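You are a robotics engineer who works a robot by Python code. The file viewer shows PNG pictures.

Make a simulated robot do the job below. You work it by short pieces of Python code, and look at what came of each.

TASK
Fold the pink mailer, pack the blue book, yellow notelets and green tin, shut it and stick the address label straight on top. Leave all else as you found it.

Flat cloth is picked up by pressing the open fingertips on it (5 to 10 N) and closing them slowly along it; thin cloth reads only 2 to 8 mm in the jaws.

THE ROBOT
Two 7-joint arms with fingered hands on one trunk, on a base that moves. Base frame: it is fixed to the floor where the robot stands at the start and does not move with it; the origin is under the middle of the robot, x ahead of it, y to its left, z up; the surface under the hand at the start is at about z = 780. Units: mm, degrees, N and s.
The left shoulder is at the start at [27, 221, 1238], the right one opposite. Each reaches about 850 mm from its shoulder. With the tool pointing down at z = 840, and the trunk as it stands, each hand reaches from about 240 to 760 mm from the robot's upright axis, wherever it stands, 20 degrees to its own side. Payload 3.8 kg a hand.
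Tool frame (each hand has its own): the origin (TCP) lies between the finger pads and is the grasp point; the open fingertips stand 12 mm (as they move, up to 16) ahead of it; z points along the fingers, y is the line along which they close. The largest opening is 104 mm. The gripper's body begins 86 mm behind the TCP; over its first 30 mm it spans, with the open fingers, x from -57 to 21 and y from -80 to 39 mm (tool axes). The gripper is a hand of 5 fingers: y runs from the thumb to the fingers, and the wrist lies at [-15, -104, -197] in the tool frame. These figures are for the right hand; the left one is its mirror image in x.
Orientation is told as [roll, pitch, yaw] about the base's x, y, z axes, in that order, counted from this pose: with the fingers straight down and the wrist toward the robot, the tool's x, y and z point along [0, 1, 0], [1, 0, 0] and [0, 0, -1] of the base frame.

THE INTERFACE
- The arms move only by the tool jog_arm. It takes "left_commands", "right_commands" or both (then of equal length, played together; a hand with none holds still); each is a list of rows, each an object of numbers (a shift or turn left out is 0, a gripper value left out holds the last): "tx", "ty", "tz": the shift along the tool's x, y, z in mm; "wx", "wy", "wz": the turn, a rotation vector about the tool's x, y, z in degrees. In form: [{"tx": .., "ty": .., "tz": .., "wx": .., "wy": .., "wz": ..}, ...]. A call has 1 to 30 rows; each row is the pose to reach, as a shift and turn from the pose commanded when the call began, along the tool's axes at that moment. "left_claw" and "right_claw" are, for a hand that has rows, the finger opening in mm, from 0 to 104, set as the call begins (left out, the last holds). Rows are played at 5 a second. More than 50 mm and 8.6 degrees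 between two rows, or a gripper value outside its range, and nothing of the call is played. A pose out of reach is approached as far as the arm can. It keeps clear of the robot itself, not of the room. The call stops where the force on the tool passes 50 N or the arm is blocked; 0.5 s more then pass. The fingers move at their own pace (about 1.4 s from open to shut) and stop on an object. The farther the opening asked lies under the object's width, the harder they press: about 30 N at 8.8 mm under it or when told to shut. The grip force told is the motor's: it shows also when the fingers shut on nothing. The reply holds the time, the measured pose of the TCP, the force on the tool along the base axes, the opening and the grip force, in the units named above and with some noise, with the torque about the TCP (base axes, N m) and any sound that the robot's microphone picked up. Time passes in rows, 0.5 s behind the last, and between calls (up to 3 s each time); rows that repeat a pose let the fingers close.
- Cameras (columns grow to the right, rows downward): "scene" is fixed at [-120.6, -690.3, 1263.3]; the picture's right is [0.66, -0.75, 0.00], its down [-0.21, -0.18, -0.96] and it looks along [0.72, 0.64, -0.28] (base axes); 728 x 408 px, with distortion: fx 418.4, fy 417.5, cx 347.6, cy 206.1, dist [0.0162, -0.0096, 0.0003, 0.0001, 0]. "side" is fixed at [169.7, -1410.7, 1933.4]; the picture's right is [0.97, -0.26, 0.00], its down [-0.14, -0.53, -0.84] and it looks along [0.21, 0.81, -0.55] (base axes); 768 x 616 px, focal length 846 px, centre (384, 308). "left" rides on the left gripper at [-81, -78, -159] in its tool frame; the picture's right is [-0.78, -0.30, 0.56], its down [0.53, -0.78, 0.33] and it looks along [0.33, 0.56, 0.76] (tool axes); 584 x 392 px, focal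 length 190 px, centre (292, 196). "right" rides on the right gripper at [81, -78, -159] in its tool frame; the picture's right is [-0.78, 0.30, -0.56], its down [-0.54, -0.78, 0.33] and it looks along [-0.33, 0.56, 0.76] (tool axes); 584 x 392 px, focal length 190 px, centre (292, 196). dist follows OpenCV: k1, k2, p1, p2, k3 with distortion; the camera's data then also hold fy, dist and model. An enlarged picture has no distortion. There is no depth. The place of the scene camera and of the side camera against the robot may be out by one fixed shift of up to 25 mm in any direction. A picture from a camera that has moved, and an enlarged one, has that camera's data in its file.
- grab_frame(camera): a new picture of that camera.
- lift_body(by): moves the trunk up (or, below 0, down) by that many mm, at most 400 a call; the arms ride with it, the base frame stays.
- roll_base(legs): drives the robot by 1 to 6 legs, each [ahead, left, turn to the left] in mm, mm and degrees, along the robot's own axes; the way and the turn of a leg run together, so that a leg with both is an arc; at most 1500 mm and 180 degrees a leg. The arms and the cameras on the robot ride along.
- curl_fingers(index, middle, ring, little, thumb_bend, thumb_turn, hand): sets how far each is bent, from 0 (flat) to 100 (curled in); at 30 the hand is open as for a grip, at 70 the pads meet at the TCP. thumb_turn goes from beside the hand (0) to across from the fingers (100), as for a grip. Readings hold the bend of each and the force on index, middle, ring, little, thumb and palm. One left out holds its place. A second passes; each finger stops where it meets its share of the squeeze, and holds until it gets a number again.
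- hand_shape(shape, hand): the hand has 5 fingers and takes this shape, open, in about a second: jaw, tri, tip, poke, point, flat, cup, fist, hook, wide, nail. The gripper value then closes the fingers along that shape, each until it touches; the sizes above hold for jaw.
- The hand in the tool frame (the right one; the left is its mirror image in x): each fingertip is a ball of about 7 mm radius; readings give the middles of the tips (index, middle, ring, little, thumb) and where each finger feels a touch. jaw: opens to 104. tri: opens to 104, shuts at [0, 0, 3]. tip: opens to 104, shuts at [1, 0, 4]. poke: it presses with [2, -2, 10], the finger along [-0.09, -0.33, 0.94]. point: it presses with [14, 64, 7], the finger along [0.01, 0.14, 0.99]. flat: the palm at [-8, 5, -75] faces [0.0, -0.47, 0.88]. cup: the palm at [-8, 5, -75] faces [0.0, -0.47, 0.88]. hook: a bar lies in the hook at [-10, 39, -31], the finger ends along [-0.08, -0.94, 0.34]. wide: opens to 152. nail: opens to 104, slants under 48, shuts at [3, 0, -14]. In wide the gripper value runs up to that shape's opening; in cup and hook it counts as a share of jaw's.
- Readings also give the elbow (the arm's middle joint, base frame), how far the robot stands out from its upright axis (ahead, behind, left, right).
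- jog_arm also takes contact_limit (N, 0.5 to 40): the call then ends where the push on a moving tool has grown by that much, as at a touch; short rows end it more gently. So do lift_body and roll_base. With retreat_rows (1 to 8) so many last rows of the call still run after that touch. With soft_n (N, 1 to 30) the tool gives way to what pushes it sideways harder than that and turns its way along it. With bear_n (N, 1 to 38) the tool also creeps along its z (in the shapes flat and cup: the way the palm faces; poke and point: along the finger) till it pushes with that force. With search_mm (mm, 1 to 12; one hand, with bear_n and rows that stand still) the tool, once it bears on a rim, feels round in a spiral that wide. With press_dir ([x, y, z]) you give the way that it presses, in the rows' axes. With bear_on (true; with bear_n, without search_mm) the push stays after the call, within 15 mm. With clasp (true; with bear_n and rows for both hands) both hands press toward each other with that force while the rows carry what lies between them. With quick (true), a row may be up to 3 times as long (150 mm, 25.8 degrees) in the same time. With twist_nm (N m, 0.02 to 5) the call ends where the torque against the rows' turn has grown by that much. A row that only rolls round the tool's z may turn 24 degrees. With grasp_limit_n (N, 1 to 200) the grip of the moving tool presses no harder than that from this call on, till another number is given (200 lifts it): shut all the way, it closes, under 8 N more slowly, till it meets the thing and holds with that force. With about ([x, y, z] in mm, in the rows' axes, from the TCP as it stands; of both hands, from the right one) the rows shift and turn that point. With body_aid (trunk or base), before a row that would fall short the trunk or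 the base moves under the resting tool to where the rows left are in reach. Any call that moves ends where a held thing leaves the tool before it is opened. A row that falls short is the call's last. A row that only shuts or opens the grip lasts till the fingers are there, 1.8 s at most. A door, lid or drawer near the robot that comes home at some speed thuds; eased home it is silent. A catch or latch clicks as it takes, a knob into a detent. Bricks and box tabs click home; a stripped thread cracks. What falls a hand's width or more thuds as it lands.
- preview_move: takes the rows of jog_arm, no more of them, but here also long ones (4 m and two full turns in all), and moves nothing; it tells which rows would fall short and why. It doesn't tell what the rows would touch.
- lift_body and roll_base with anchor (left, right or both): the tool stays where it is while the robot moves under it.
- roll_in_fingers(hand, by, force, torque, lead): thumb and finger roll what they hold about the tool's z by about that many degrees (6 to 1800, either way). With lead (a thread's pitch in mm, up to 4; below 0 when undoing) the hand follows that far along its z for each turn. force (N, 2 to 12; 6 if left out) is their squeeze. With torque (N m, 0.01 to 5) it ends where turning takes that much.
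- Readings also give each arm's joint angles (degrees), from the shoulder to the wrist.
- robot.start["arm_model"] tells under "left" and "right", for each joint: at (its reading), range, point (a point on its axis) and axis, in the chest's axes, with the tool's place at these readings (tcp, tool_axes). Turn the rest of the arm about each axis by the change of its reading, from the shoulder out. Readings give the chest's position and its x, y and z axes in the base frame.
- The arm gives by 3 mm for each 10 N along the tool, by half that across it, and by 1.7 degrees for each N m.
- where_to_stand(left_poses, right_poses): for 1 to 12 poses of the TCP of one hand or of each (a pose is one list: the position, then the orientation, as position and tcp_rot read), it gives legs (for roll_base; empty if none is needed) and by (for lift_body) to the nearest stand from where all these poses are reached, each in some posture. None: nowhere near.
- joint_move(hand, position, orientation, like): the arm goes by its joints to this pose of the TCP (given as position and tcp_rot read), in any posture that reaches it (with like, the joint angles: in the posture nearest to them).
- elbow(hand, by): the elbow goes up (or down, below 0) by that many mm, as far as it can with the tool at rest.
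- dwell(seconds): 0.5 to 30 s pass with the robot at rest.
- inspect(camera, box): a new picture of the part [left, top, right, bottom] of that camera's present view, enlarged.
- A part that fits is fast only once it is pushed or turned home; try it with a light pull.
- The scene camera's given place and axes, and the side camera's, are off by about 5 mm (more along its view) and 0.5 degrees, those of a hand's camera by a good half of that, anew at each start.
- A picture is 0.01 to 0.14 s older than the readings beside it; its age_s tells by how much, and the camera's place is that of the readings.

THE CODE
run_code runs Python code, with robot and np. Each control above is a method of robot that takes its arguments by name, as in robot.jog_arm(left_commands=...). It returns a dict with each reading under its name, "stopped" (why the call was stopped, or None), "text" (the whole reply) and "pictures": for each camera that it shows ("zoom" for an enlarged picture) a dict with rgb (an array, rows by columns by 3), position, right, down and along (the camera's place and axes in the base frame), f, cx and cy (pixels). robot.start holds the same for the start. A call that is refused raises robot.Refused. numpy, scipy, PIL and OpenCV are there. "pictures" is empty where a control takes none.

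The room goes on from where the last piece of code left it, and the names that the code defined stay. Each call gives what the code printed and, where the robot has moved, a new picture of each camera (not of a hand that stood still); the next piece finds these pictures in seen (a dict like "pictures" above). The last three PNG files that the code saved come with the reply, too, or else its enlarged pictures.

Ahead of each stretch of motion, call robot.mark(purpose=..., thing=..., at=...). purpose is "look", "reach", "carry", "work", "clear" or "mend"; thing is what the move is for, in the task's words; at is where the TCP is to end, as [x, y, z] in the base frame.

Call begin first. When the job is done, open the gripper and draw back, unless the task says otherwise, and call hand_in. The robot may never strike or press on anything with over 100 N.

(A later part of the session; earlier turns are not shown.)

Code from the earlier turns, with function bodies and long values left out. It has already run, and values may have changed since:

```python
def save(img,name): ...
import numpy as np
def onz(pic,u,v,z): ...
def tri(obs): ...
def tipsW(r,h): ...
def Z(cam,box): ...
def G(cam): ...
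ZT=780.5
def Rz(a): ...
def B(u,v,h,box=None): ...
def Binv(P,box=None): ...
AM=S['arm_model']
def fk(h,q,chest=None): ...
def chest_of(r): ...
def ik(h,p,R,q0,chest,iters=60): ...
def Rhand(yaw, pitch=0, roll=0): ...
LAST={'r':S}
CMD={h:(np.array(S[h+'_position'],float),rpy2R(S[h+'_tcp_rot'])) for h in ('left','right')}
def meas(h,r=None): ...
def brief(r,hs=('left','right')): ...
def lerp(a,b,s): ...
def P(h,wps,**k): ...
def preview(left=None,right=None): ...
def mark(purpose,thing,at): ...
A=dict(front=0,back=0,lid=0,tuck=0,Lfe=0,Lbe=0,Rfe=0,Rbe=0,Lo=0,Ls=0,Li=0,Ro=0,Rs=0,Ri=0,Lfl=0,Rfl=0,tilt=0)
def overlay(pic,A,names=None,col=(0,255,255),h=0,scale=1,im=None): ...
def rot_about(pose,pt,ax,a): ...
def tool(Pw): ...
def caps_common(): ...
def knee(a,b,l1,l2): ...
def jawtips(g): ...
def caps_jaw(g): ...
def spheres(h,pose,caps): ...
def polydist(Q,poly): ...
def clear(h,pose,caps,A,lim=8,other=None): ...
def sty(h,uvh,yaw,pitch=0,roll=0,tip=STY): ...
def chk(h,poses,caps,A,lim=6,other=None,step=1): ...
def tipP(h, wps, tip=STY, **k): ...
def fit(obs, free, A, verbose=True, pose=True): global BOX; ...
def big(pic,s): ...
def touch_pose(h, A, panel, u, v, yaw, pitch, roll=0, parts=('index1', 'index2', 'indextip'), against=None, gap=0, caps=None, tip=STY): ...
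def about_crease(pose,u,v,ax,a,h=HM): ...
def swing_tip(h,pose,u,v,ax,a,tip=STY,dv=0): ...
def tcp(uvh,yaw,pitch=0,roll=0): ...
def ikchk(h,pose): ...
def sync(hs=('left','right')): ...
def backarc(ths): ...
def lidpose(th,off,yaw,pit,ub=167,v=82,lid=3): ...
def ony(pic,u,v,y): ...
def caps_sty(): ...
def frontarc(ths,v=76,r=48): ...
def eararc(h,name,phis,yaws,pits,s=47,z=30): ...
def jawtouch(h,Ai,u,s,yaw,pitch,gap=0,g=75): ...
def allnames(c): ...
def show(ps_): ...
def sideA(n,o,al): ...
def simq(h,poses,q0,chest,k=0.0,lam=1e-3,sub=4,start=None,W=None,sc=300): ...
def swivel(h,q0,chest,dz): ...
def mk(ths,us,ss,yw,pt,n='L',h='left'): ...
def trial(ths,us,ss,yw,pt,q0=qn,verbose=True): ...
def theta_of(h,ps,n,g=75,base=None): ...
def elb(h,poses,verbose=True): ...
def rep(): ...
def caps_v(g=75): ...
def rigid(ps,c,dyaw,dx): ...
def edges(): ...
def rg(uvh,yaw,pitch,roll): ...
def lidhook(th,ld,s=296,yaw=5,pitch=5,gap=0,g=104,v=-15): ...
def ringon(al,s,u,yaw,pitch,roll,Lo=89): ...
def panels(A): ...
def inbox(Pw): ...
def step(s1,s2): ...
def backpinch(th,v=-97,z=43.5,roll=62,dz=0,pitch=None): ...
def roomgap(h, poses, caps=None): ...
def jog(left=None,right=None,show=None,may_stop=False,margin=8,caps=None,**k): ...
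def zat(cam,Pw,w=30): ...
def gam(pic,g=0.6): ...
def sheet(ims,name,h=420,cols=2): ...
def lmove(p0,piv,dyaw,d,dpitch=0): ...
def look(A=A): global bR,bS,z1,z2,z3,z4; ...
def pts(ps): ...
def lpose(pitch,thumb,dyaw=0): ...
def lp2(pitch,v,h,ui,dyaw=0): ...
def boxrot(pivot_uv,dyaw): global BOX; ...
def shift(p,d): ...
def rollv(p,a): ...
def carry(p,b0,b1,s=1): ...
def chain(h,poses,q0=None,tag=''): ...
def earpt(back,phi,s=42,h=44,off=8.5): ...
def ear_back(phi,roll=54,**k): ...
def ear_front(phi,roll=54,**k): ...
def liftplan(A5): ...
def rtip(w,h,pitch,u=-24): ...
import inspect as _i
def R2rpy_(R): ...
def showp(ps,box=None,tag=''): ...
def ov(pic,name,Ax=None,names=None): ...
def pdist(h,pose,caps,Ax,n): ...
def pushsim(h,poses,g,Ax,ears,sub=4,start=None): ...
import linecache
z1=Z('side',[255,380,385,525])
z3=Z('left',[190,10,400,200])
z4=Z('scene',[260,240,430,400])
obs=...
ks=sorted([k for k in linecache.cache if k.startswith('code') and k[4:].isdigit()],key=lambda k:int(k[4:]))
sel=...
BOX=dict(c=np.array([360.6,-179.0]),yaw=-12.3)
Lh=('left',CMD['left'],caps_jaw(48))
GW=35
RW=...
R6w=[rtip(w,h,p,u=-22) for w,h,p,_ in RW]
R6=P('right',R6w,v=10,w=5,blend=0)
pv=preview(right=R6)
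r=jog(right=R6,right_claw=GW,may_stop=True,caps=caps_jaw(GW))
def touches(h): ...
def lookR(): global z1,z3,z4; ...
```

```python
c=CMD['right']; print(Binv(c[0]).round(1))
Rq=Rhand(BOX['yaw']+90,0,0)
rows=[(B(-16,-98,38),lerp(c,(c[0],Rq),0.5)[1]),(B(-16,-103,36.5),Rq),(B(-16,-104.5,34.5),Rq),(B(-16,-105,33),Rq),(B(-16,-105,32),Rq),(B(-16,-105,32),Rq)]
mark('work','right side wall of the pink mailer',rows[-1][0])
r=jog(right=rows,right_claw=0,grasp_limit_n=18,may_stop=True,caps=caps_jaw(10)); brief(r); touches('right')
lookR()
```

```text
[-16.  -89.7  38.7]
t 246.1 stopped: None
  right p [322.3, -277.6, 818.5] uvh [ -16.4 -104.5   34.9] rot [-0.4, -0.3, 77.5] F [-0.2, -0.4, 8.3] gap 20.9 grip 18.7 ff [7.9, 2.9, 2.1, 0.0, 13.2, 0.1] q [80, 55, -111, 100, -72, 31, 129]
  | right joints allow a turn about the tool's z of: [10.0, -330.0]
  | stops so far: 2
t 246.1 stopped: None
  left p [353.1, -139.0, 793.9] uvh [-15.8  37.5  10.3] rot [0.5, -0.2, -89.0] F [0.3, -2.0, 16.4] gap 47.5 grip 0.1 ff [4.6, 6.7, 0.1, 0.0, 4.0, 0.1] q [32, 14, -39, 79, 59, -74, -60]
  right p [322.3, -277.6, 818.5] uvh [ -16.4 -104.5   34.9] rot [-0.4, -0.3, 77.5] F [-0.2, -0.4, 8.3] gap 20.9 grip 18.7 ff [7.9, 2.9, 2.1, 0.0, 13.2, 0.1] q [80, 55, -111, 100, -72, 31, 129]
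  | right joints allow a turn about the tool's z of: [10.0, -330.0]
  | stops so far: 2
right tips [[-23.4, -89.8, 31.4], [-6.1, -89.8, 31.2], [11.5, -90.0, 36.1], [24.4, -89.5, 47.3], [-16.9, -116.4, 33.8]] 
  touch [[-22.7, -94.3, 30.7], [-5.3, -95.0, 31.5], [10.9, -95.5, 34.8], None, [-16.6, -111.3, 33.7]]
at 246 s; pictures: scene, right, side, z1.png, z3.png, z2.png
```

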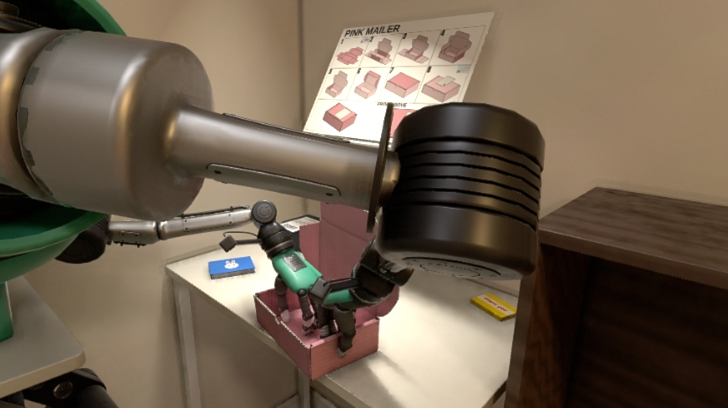

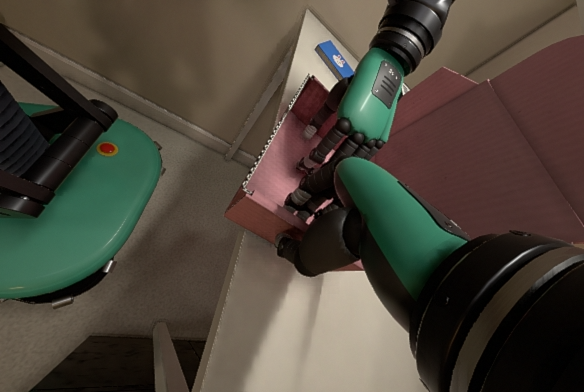

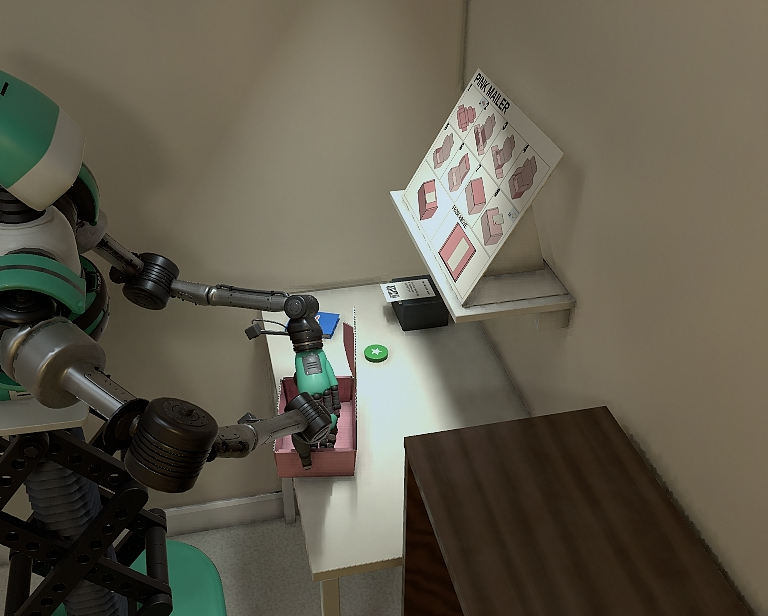

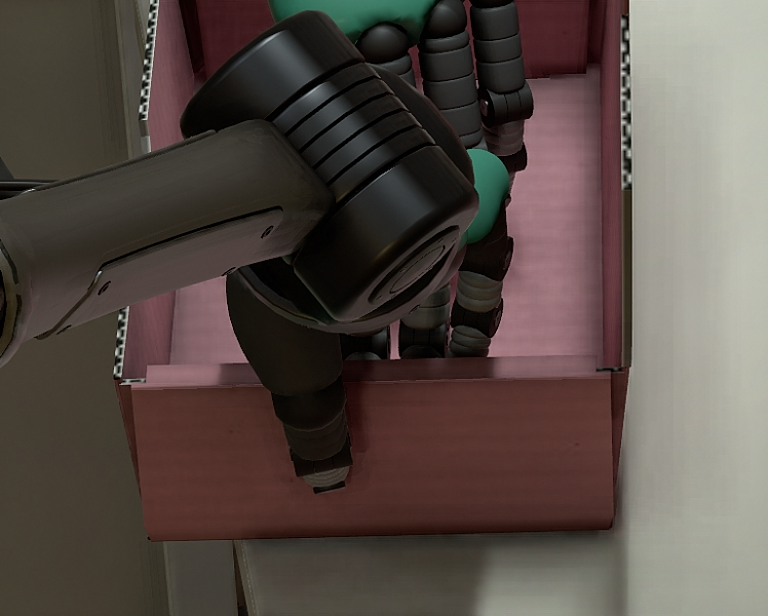

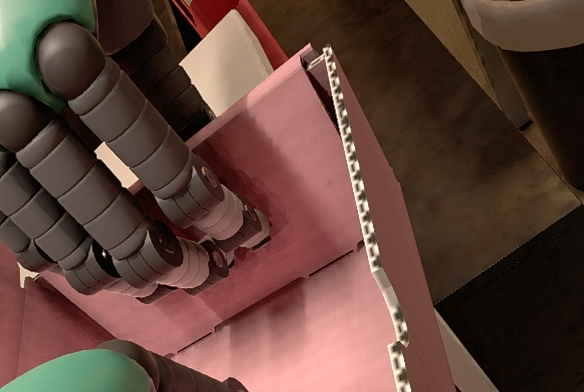

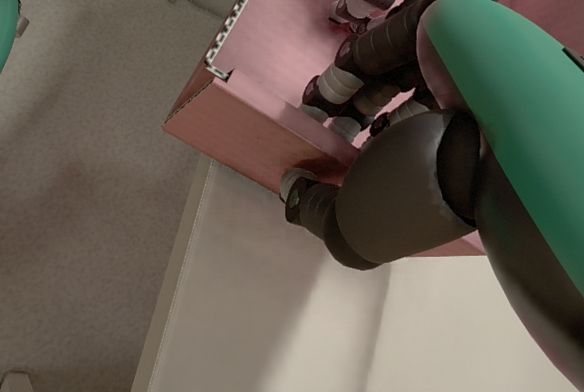

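```python
z3=Z('left',[250,100,330,160]); z5=Z('left',[275,58,315,88]); z4=Z('right',[230,170,290,215])
A.update(Ro=90,Rs=90,Ri=79)
save(gam(z3,0.7)['rgb'],'z3.png'); save(overlay(gam(z3,0.7),A,['Ri','base']),'z2.png'); sheet([gam(z5,0.7)['rgb'],gam(z4,0.6)['rgb']],'z1.png')
```

```text
at 246 s; pictures: z3.png, z2.png, z1.png
```

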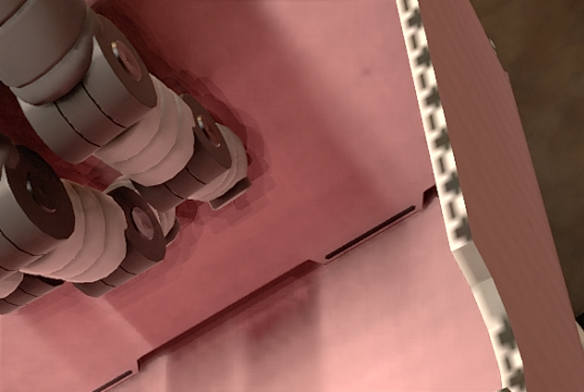

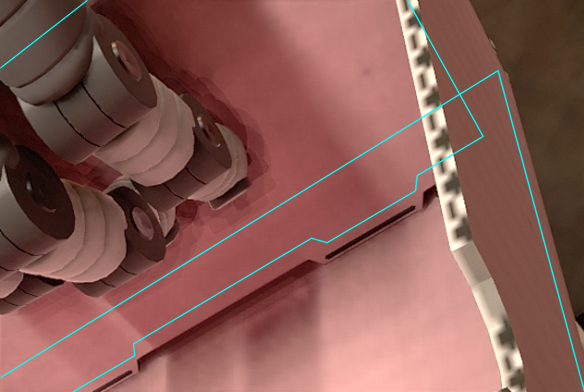

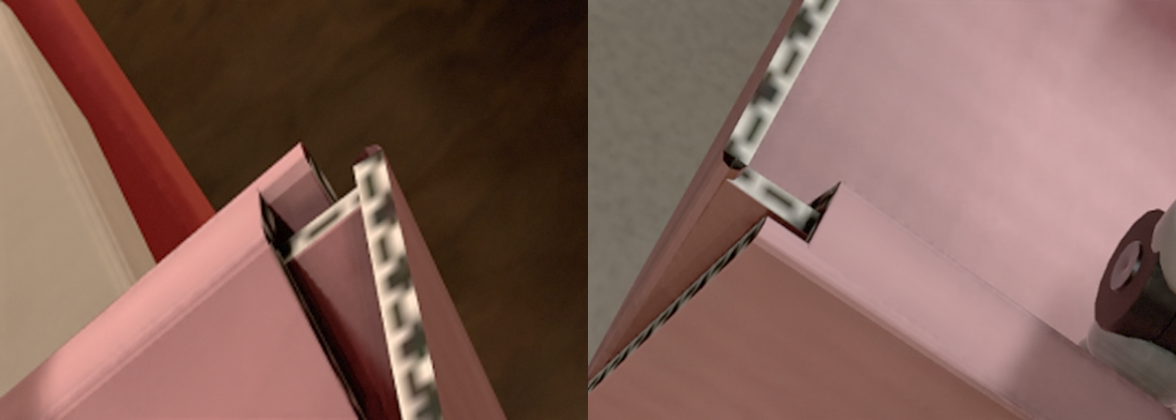

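```python
c=CMD['right']; piv=B(-16.5,-111,31); uax=Rz(BOX['yaw'])@np.array([1.,0,0])
def tiltR(c,a,d): return shift(rot_about(c,piv,uax,a),d)
t=tiltR(c,8,(0,0,0)); print(R2rpy_(t[1]).round(1),Binv(t[0]).round(1),Binv(t[0]+t[1]@np.array([6,14,4.])).round(1),Binv(c[0]+c[1]@np.array([6,14,4.])).round(1))
rows=[tiltR(c,a,d) for a,d in ((2,(0,0,2)),(5,(0,-1,3.5)),(8,(0,-2,4)),(9,(0,-2.5,4)),(9,(0,-2.5,4)))]
mark('work','right side wall of the pink mailer',rows[-1][0])
r=jog(right=rows,may_stop=True,caps=caps_jaw(10)); brief(r); touches('right')
z3=Z('left',[250,100,330,160]); z1=Z('side',[262,390,372,490]); save(gam(z3,0.7)['rgb'],'z3.png'); save(z1['rgb'],'z1.png')
```

```text
[ 0.  -8.  77.7] [ -16.  -105.2   32.8] [-22.  -90.8  30.8] [-22. -91.  28.]
t 247.6 stopped: None
  right p [321.1, -282.0, 820.3] uvh [ -16.7 -109.1   36.7] rot [0.0, -8.8, 77.8] F [-1.0, 0.0, 0.1] gap 12.0 grip 17.6 ff [6.4, 3.0, 1.7, 1.6, 13.5, 0.1] q [71, 59, -102, 98, -58, 30, 110]
  | right joints allow a turn about the tool's z of: [10.0, -270.0]
  | stops so far: 2
t 247.6 stopped: None
  left p [353.7, -138.6, 794.2] uvh [-15.3  38.   10.6] rot [0.4, 0.2, -89.0] F [0.0, 0.0, 16.7] gap 46.4 grip 0.1 ff [10.4, 0.4, 0.0, 0.1, 5.7, 0.0] q [32, 14, -39, 79, 59, -74, -59]
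  right p [321.1, -282.0, 820.3] uvh [ -16.7 -109.1   36.7] rot [0.0, -8.8, 77.8] F [-1.0, 0.0, 0.1] gap 12.0 grip 17.6 ff [6.4, 3.0, 1.7, 1.6, 13.5, 0.1] q [71, 59, -102, 98, -58, 30, 110]
  | right joints allow a turn about the tool's z of: [10.0, -270.0]
  | stops so far: 2
right tips [[-23.1, -97.0, 35.6], [-6.3, -97.4, 36.3], [9.3, -97.0, 39.6], [25.7, -98.0, 50.6], [-17.2, -116.8, 34.1]] 
  touch [[-22.7, -102.1, 35.0], [-5.8, -102.9, 37.2], [10.5, -102.1, 39.3], [27.0, -103.1, 50.7], [-16.4, -111.0, 34.3]]
at 248 s; pictures: scene, right, side, z3.png, z1.png
```

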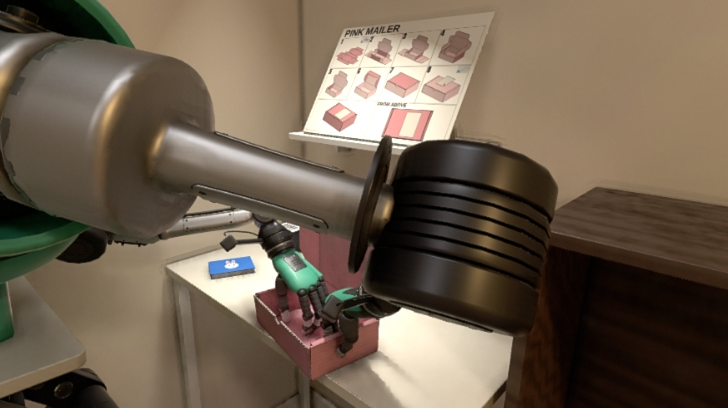

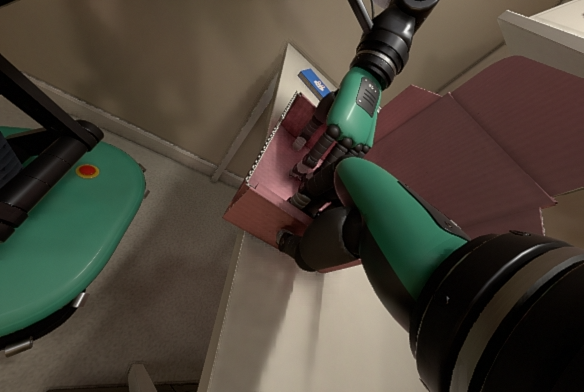

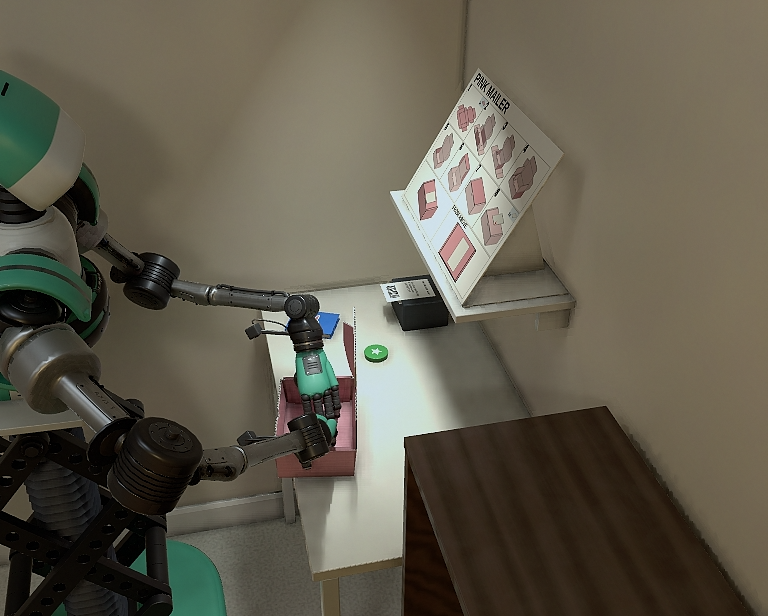

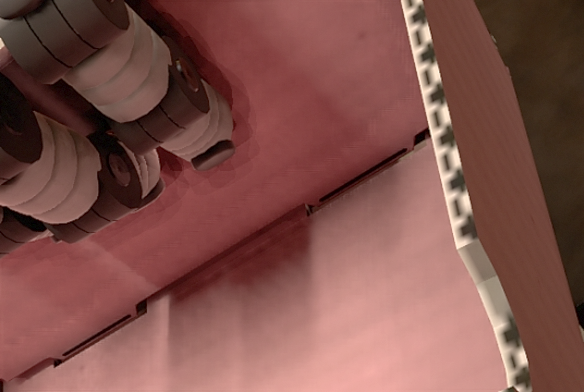

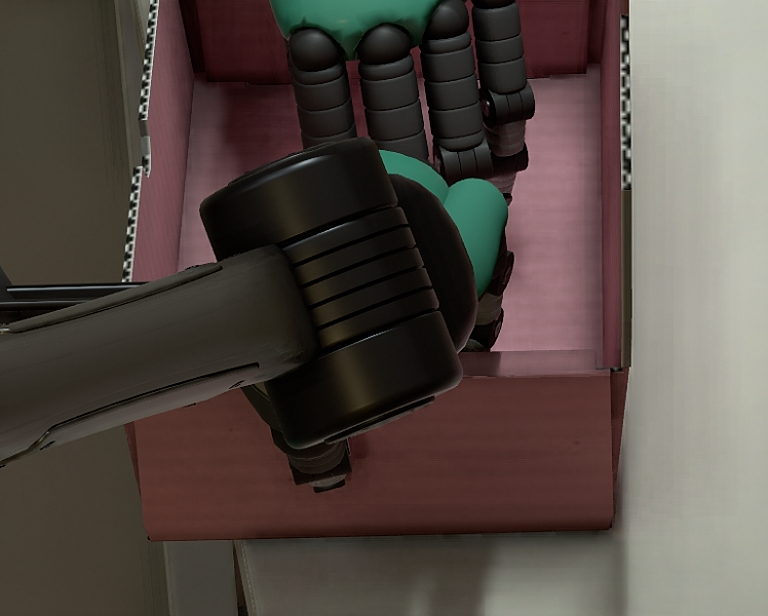

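```python
c=CMD['right']; piv=B(-16.5,-111,34)
rows=[tiltR(c,a,d) for a,d in ((-2.5,(0,0,-1)),(-5.5,(0,0,-2.5)),(-8.5,(0,0,-4)),(-11,(0,0,-5)),(-11,(0,0,-5)))]
mark('work','right side wall of the pink mailer',rows[-1][0])
r=jog(right=rows,right_claw=0,grasp_limit_n=28,may_stop=True,caps=caps_jaw(10)); brief(r); touches('right')
z3=Z('left',[250,100,330,160]); z1=Z('side',[262,390,372,490]); save(gam(z3,0.7)['rgb'],'z3.png'); save(z1['rgb'],'z1.png')
```

```text
t 249.0 stopped: None
  right p [322.5, -279.2, 819.7] uvh [ -15.9 -106.    36.1] rot [-0.2, 1.6, 78.0] F [-2.5, -1.9, 9.4] gap 9.1 grip 28.3 ff [13.1, 7.2, 2.8, 0.0, 25.1, 0.1] q [82, 54, -112, 100, -74, 32, 132]
  | right joints allow a turn about the tool's z of: [10.0, -330.0]
  | stops so far: 2
t 249.0 stopped: None
  left p [351.8, -137.6, 794.3] uvh [-17.4  38.6  10.7] rot [0.4, 0.2, -88.9] F [1.7, -0.5, 14.8] gap 48.5 grip 0.0 ff [7.0, 0.6, 0.1, 0.1, 7.8, 0.0] q [32, 14, -39, 79, 59, -74, -59]
  right p [322.5, -279.2, 819.7] uvh [ -15.9 -106.    36.1] rot [-0.2, 1.6, 78.0] F [-2.5, -1.9, 9.4] gap 9.1 grip 28.3 ff [13.1, 7.2, 2.8, 0.0, 25.1, 0.1] q [82, 54, -112, 100, -74, 32, 132]
  | right joints allow a turn about the tool's z of: [10.0, -330.0]
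  | stops so far: 2
right tips [[-22.0, -97.6, 33.0], [-5.1, -96.5, 34.7], [10.9, -95.5, 38.5], [26.5, -95.3, 47.8], [-16.0, -115.6, 34.6]] 
  touch [[-22.5, -100.1, 32.3], [-5.8, -101.4, 34.7], [10.8, -100.7, 36.7], None, [-16.1, -109.4, 34.9]]
at 249 s; pictures: scene, right, side, z3.png, z1.png
```

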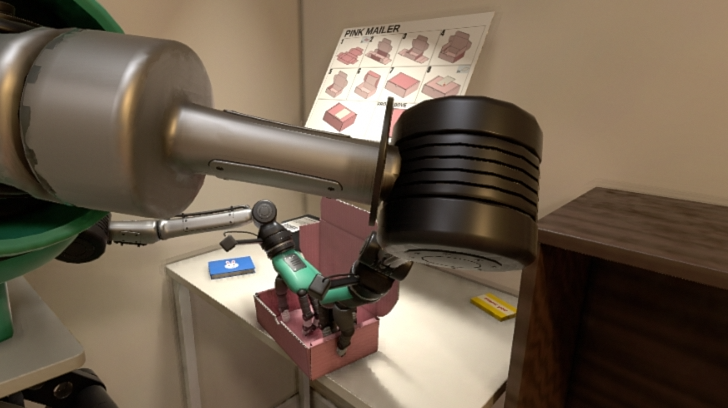

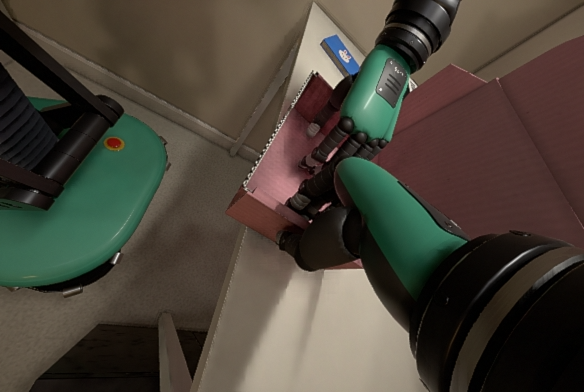

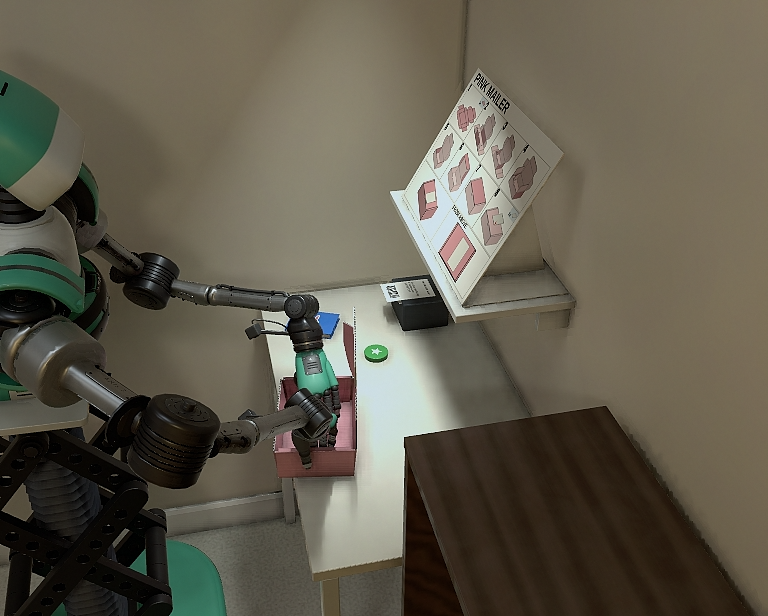

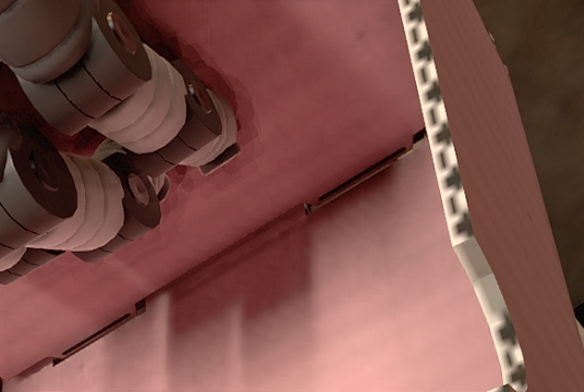

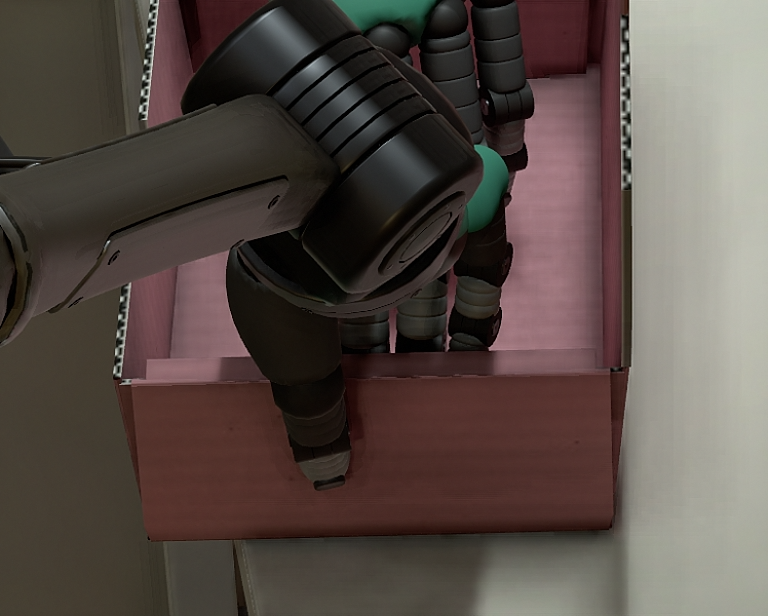

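```python
c=CMD['right']; piv=B(-16,-109.5,34)
rows=[tiltR(c,a,d) for a,d in ((-1,(0,-0.3,-2)),(-2.5,(0,-0.6,-4.5)),(-4,(0,-1,-7)),(-5,(0,-1,-9)),(-5,(0,-1,-9)))]
mark('work','right side wall of the pink mailer',rows[-1][0])
r=jog(right=rows,may_stop=True,caps=caps_jaw(10)); brief(r); touches('right')
z3=Z('left',[250,100,330,160]); z1=Z('side',[262,390,372,490]); save(gam(z3,0.7)['rgb'],'z3.png'); save(z1['rgb'],'z1.png')
```

```text
t 250.5 stopped: None
  right p [322.3, -278.4, 818.4] uvh [ -16.2 -105.3   34.8] rot [-0.6, 6.4, 77.9] F [-3.9, -1.5, 26.2] gap 9.1 grip 27.9 ff [16.4, 7.2, 2.1, 0.9, 29.1, 0.0] q [85, 51, -116, 99, -79, 33, 139]
  | right joints allow a turn about the tool's z of: [10.0, -330.0]
  | stops so far: 2
t 250.5 stopped: None
  left p [351.3, -137.7, 794.5] uvh [-17.9  38.4  10.9] rot [0.5, -0.1, -88.9] F [3.1, -0.1, 14.7] gap 48.3 grip 0.0 ff [7.9, 0.7, 0.1, 0.0, 5.4, 0.0] q [32, 14, -39, 78, 59, -73, -60]
  right p [322.3, -278.4, 818.4] uvh [ -16.2 -105.3   34.8] rot [-0.6, 6.4, 77.9] F [-3.9, -1.5, 26.2] gap 9.1 grip 27.9 ff [16.4, 7.2, 2.1, 0.9, 29.1, 0.0] q [85, 51, -116, 99, -79, 33, 139]
  | right joints allow a turn about the tool's z of: [10.0, -330.0]
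  | stops so far: 2
right tips [[-22.3, -97.2, 31.0], [-4.9, -94.8, 31.5], [10.3, -94.9, 34.3], [25.8, -93.9, 46.1], [-16.4, -114.9, 34.1]] 
  touch [[-22.6, -100.7, 31.4], [-4.5, -99.9, 32.9], [10.1, -100.1, 34.5], [27.0, -100.4, 46.9], [-16.7, -109.8, 34.6]]
at 250 s; pictures: scene, right, side, z3.png, z1.png
```

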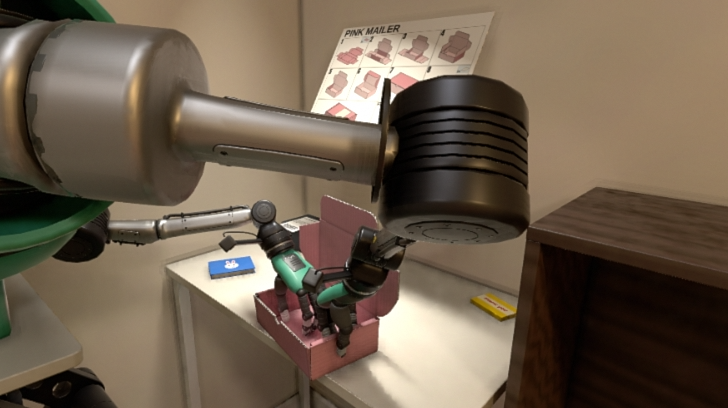

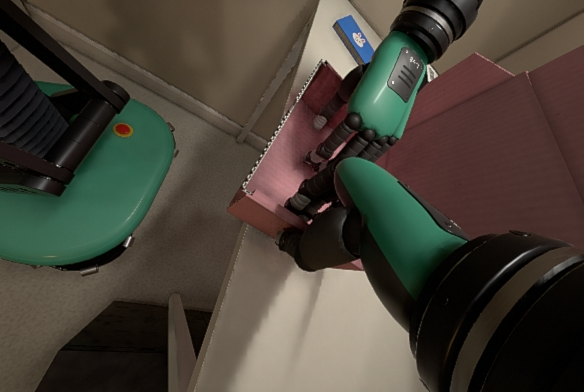

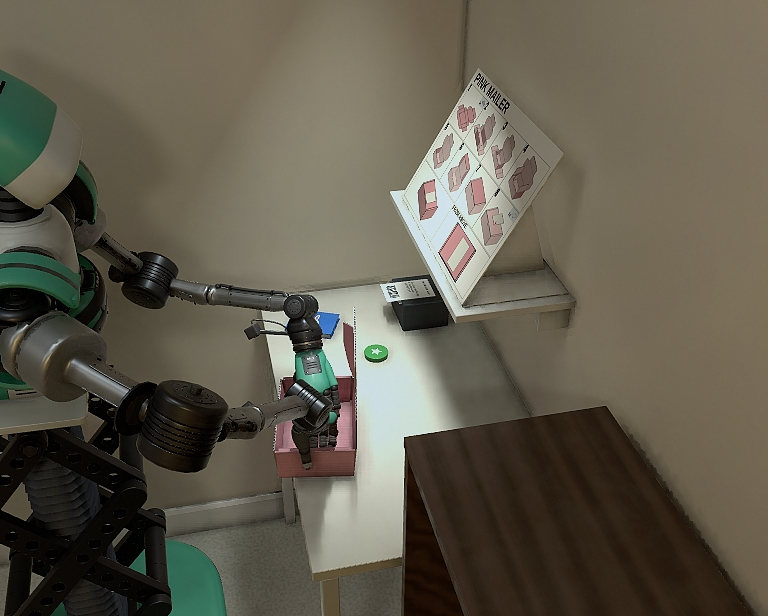

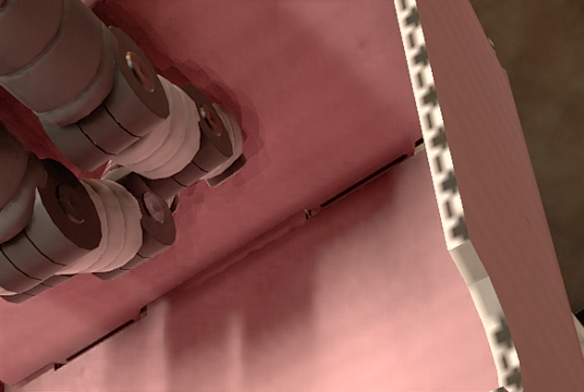

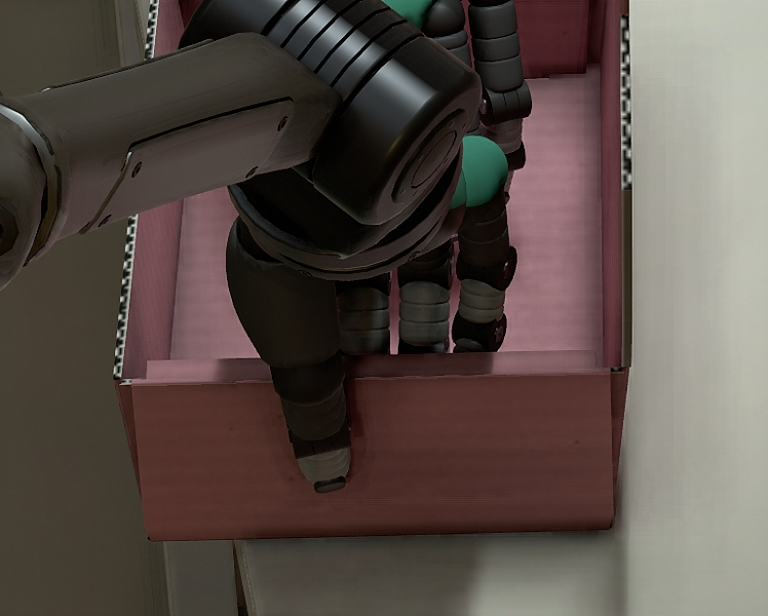

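```python
c=CMD['right']; piv=B(-16,-109.5,34)+(c[0]-meas('right')[0])
rows=[tiltR(c,a,d) for a,d in ((-1.5,(0,0,-0.7)),(-3.5,(0,0,-1.6)),(-5.5,(0,0,-2.5)),(-7,(0,0,-3.2)),(-7,(0,0,-3.2)))]
chk('right',rows[-1:],caps_jaw(10),dict(A,Rs=90,Ri=90),lim=-5,other=('left',meas('left'),caps_jaw(48)))
mark('work','right side wall of the pink mailer',rows[-1][0])
r=jog(right=rows,may_stop=True,caps=caps_jaw(10)); brief(r); touches('right')
z3=Z('left',[250,100,330,160]); z1=Z('side',[262,390,372,490]); save(gam(z3,0.7)['rgb'],'z3.png'); save(z1['rgb'],'z1.png')
```

```text
t 251.9 stopped: None
  right p [323.7, -277.6, 815.1] uvh [ -15.  -104.2   31.5] rot [-0.5, 13.2, 77.7] F [-3.8, -1.2, 29.0] gap 9.0 grip 28.0 ff [18.0, 6.8, 2.1, 0.0, 29.7, 0.1] q [89, 46, -119, 98, -86, 37, 149]
  | right joints allow a turn about the tool's z of: [10.0, -330.0]
  | heard: click, click
  | stops so far: 2
t 251.9 stopped: None
  left p [350.9, -137.8, 793.9] uvh [-18.3  38.2  10.3] rot [0.6, 0.1, -88.7] F [1.8, -1.1, 13.7] gap 48.4 grip 0.1 ff [4.9, 3.1, 0.1, 0.0, 4.9, 0.0] q [32, 14, -39, 79, 59, -73, -59]
  right p [323.7, -277.6, 815.1] uvh [ -15.  -104.2   31.5] rot [-0.5, 13.2, 77.7] F [-3.8, -1.2, 29.0] gap 9.0 grip 28.0 ff [18.0, 6.8, 2.1, 0.0, 29.7, 0.1] q [89, 46, -119, 98, -86, 37, 149]
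  | right joints allow a turn about the tool's z of: [10.0, -330.0]
  | heard: click, click
  | stops so far: 2
right tips [[-20.0, -96.5, 27.1], [-3.9, -96.8, 29.0], [13.2, -96.5, 30.3], [26.9, -93.5, 41.6], [-14.7, -114.9, 32.1]] 
  touch [[-21.6, -100.9, 28.0], [-4.4, -101.4, 27.6], [12.5, -101.7, 31.7], None, [-15.4, -110.4, 31.6]]
at 252 s; pictures: scene, right, side, z3.png, z1.png
```

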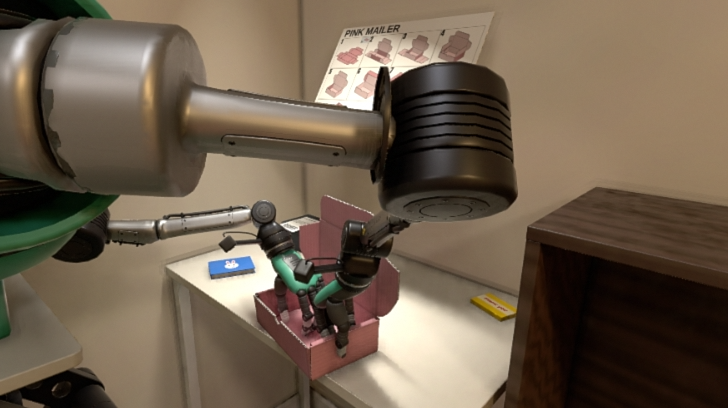

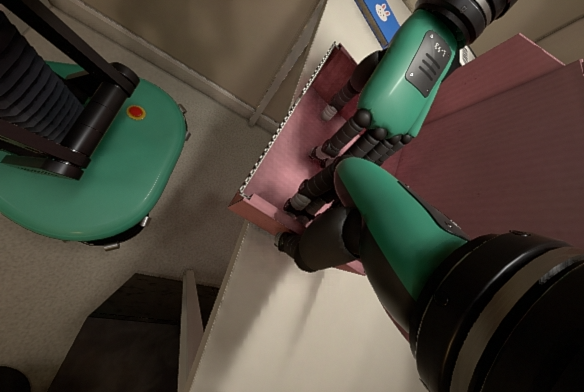

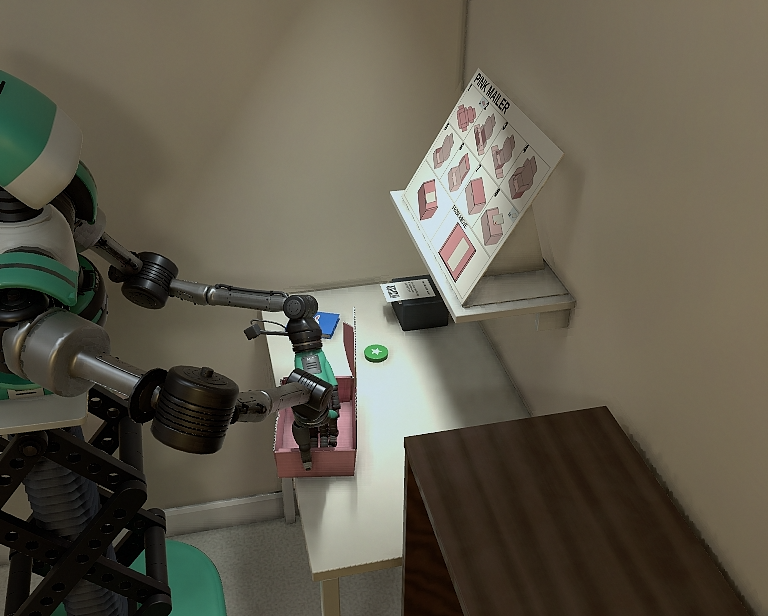

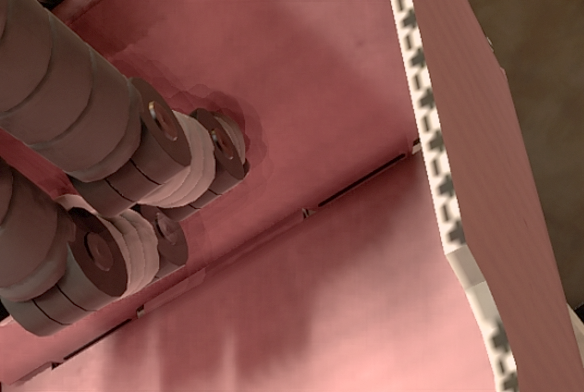

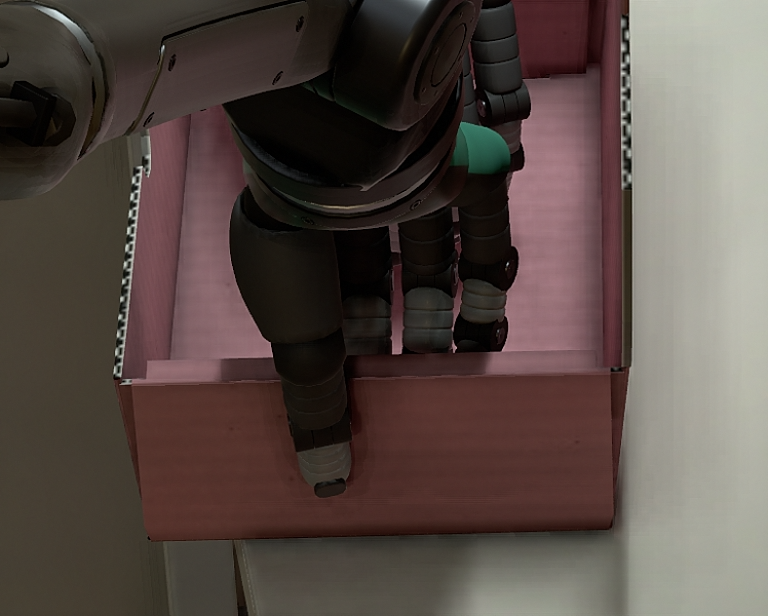

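```python
A.update(Ro=90,Rs=90,Ri=90,Lo=90,Ls=90,Li=90,Rfe=90,Rbe=90)
r=LAST['r']; print(r['robot x, y, heading'],r['stands out'],r['chest position'],r['trunk travel left (down, up)'],r['left_elbow'],r['right_elbow'])
ch=chest_of(r)
pts=fk('right',r['right_joint angles'],ch)[2]; print(pts.round(0), np.linalg.norm(pts[3]-pts[1]),np.linalg.norm(pts[5]-pts[3]))
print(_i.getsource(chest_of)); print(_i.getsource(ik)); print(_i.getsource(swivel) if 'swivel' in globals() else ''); print(AM['right']['range'])
for tag,kw_ in [('notes',dict(right_poses=[[700,-393,792,0,0,-19.5]])),('notes p-10',dict(right_poses=[[700,-393,792,0,-10,-19.5]])),('book',dict(left_poses=[[420,195,792,0,0,-116]])),('tin',dict(left_poses=[[536,47,792,0,0,-80]])),('label',dict(left_poses=[[597,180,855,0,-62,0]]))]:
    w=robot.where_to_stand(**kw_); print(tag,w['text'])
```

```text
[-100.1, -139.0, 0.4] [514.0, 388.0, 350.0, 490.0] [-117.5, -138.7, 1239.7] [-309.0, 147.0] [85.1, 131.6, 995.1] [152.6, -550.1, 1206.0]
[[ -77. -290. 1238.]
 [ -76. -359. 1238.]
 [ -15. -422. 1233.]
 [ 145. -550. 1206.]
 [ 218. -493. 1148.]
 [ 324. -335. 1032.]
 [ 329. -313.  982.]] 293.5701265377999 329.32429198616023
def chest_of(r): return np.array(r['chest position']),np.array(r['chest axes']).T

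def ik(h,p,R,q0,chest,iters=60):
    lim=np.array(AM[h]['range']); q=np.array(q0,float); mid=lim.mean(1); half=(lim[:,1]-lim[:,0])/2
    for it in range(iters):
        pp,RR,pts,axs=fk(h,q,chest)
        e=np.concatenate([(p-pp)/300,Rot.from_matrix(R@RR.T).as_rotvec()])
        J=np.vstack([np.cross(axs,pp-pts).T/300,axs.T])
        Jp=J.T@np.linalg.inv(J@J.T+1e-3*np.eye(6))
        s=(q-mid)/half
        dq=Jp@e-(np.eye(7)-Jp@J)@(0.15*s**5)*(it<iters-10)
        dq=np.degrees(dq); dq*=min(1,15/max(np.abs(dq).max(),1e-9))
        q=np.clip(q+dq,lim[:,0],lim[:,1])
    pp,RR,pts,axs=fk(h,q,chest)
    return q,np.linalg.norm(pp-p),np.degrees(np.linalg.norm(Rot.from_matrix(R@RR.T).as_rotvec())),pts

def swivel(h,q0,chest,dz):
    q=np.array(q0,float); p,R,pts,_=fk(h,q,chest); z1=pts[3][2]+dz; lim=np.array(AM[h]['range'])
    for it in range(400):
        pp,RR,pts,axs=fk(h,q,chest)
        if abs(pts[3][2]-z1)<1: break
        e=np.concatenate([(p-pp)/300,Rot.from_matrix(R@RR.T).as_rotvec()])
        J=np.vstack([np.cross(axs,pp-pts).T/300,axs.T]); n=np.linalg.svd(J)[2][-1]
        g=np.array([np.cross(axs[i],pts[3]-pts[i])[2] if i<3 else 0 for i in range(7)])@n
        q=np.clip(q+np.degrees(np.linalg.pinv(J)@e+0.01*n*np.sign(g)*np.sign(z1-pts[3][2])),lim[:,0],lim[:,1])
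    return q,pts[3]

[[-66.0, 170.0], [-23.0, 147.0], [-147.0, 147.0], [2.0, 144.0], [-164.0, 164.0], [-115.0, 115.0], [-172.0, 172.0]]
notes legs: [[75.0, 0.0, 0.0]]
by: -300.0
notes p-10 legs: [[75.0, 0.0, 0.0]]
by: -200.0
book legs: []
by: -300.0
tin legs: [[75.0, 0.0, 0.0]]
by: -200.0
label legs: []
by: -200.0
at 252 s; pictures: scene, side
```

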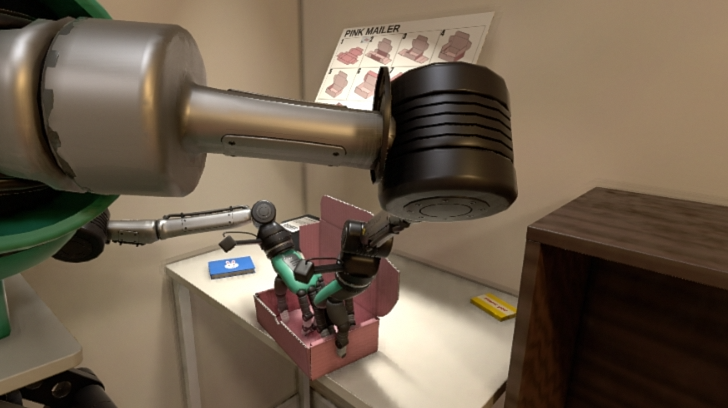

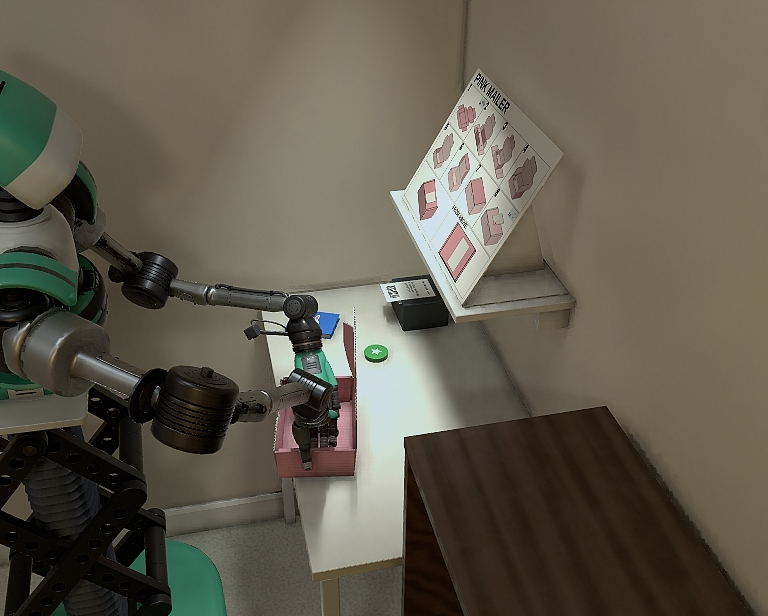

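```python
pr=G('right'); ps=G('side')
for z in (150,250,320):
    print(z,[onz(pr,u,v,z).round(0).tolist() for u,v in ((186,120),(178,170),(150,215),(100,240),(40,236))],[onz(ps,u,v,z).round(0).tolist() for u,v in ((224,605),(200,550),(170,542))])
print('leg/bin', [onz(pr,u,v,0).round(0).tolist() for u,v in ((185,270),(135,275),(215,290))])
zb=Z('side',[270,295,400,375]); zc=Z('scene',[195,245,275,290]); zn=Z('scene',[455,280,535,325])
save(zb['rgb'],'z1.png'); save(zc['rgb'],'z2.png'); save(zn['rgb'],'z3.png')
```

```text
150 [[87.0, 104.0, 150.0], [137.0, -103.0, 150.0], [118.0, -292.0, 150.0], [26.0, -405.0, 150.0], [-102.0, -427.0, 150.0]] [[128.0, -33.0, 150.0], [84.0, 154.0, 150.0], [9.0, 200.0, 150.0]]
250 [[106.0, 56.0, 250.0], [150.0, -127.0, 250.0], [133.0, -293.0, 250.0], [52.0, -392.0, 250.0], [-61.0, -411.0, 250.0]] [[130.0, -111.0, 250.0], [89.0, 65.0, 250.0], [18.0, 109.0, 250.0]]
320 [[119.0, 22.0, 320.0], [158.0, -143.0, 320.0], [143.0, -293.0, 320.0], [70.0, -383.0, 320.0], [-32.0, -400.0, 320.0]] [[132.0, -166.0, 320.0], [92.0, 3.0, 320.0], [25.0, 46.0, 320.0]]
leg/bin [[303.0, -475.0, 0.0], [139.0, -524.0, 0.0], [455.0, -536.0, 0.0]]
at 252 s; pictures: z1.png, z2.png, z3.png
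```

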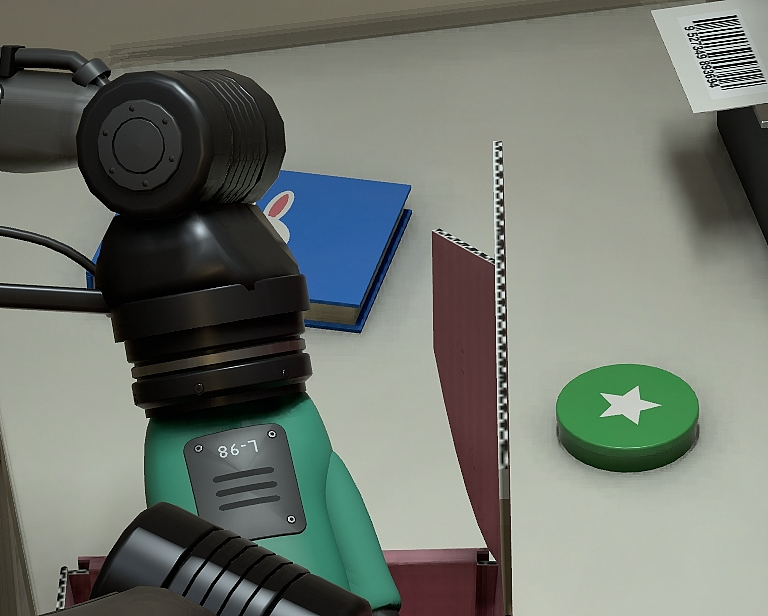

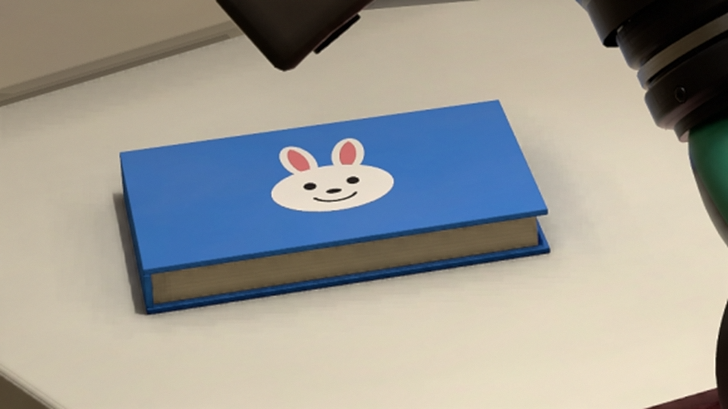

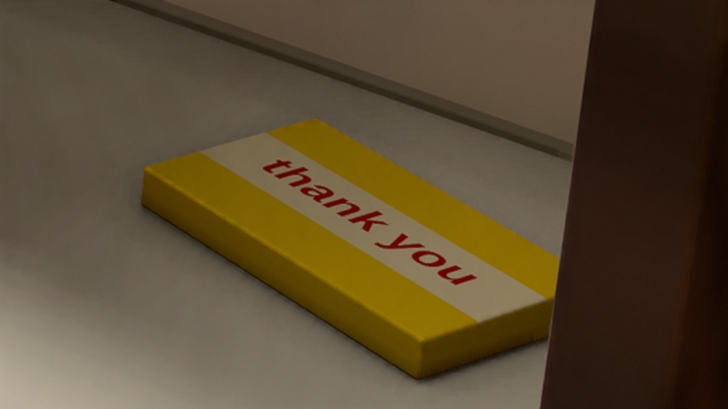

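```python
print('book',tri([(zc,499,100),(zb,411,185)]),tri([(zc,547,210),(zb,359,305)]),tri([(zc,550,252),(zb,360,332)]))
BK=np.array([onz(zc,u,v,794.5) for u,v in ((121,153),(499,100),(547,210),(143,270))]); print(BK.round(1),BK.mean(0),[np.linalg.norm(BK[i]-BK[i-1]).round(1) for i in range(4)])
print('bottom',[onz(zc,u,v,ZT).round(1) for u,v in ((148,314),(550,252))],[onz(zb,u,v,794.5).round(1) for u,v in ((411,185),(359,305))],onz(zb,360,332,ZT).round(1))
print('tin',onz(zb,628,406,793).round(1),onz(zb,557,406,793).round(1),onz(zb,699,406,793).round(1),onz(zb,628,471,ZT).round(1),onz(zb,628,449,793).round(1))
NT=np.array([onz(zn,u,v,790.5) for u,v in ((145,168),(316,118),(420,342))]); print(NT.round(1),[onz(zn,u,v,ZT).round(1) for u,v in ((141,203),(419,379))])
```

```text
book (array([487.59236914, 208.27284579, 794.35471527]), [0.2, 0.2]) (array([451.07899224, 133.54673378, 794.10456037]), [0.1, 0.1]) (array([451.05848231, 133.36362705, 781.26132425]), [0.2, 0.2])
[[388.8 255.  794.5]
 [487.3 207.7 794.5]
 [450.5 132.6 794.5]
 [352.3 180.7 794.5]] [419.73174374 193.99787666 794.5       ] [np.float64(82.9), np.float64(109.3), np.float64(83.6), np.float64(109.4)]
bottom [array([353.3, 182. , 780.5]), array([451.8, 134.2, 780.5])] [array([487.5, 208.3, 794.5]), array([451. , 133.2, 794.5])] [451.2 134.8 780.5]
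tin [535.8  46.6 793. ] [510.   53.3 793. ] [561.5  40.  793. ] [530.   23.8 780.5] [529.3  21.  793. ]
[[ 690.  -342.2  790.5]
 [ 744.  -362.2  790.5]
 [ 658.2 -425.4  790.5]] [array([ 690.4, -341.9,  780.5]), array([ 659.5, -425.8,  780.5])]
at 252 s; pictures: none, as the robot has not moved
```

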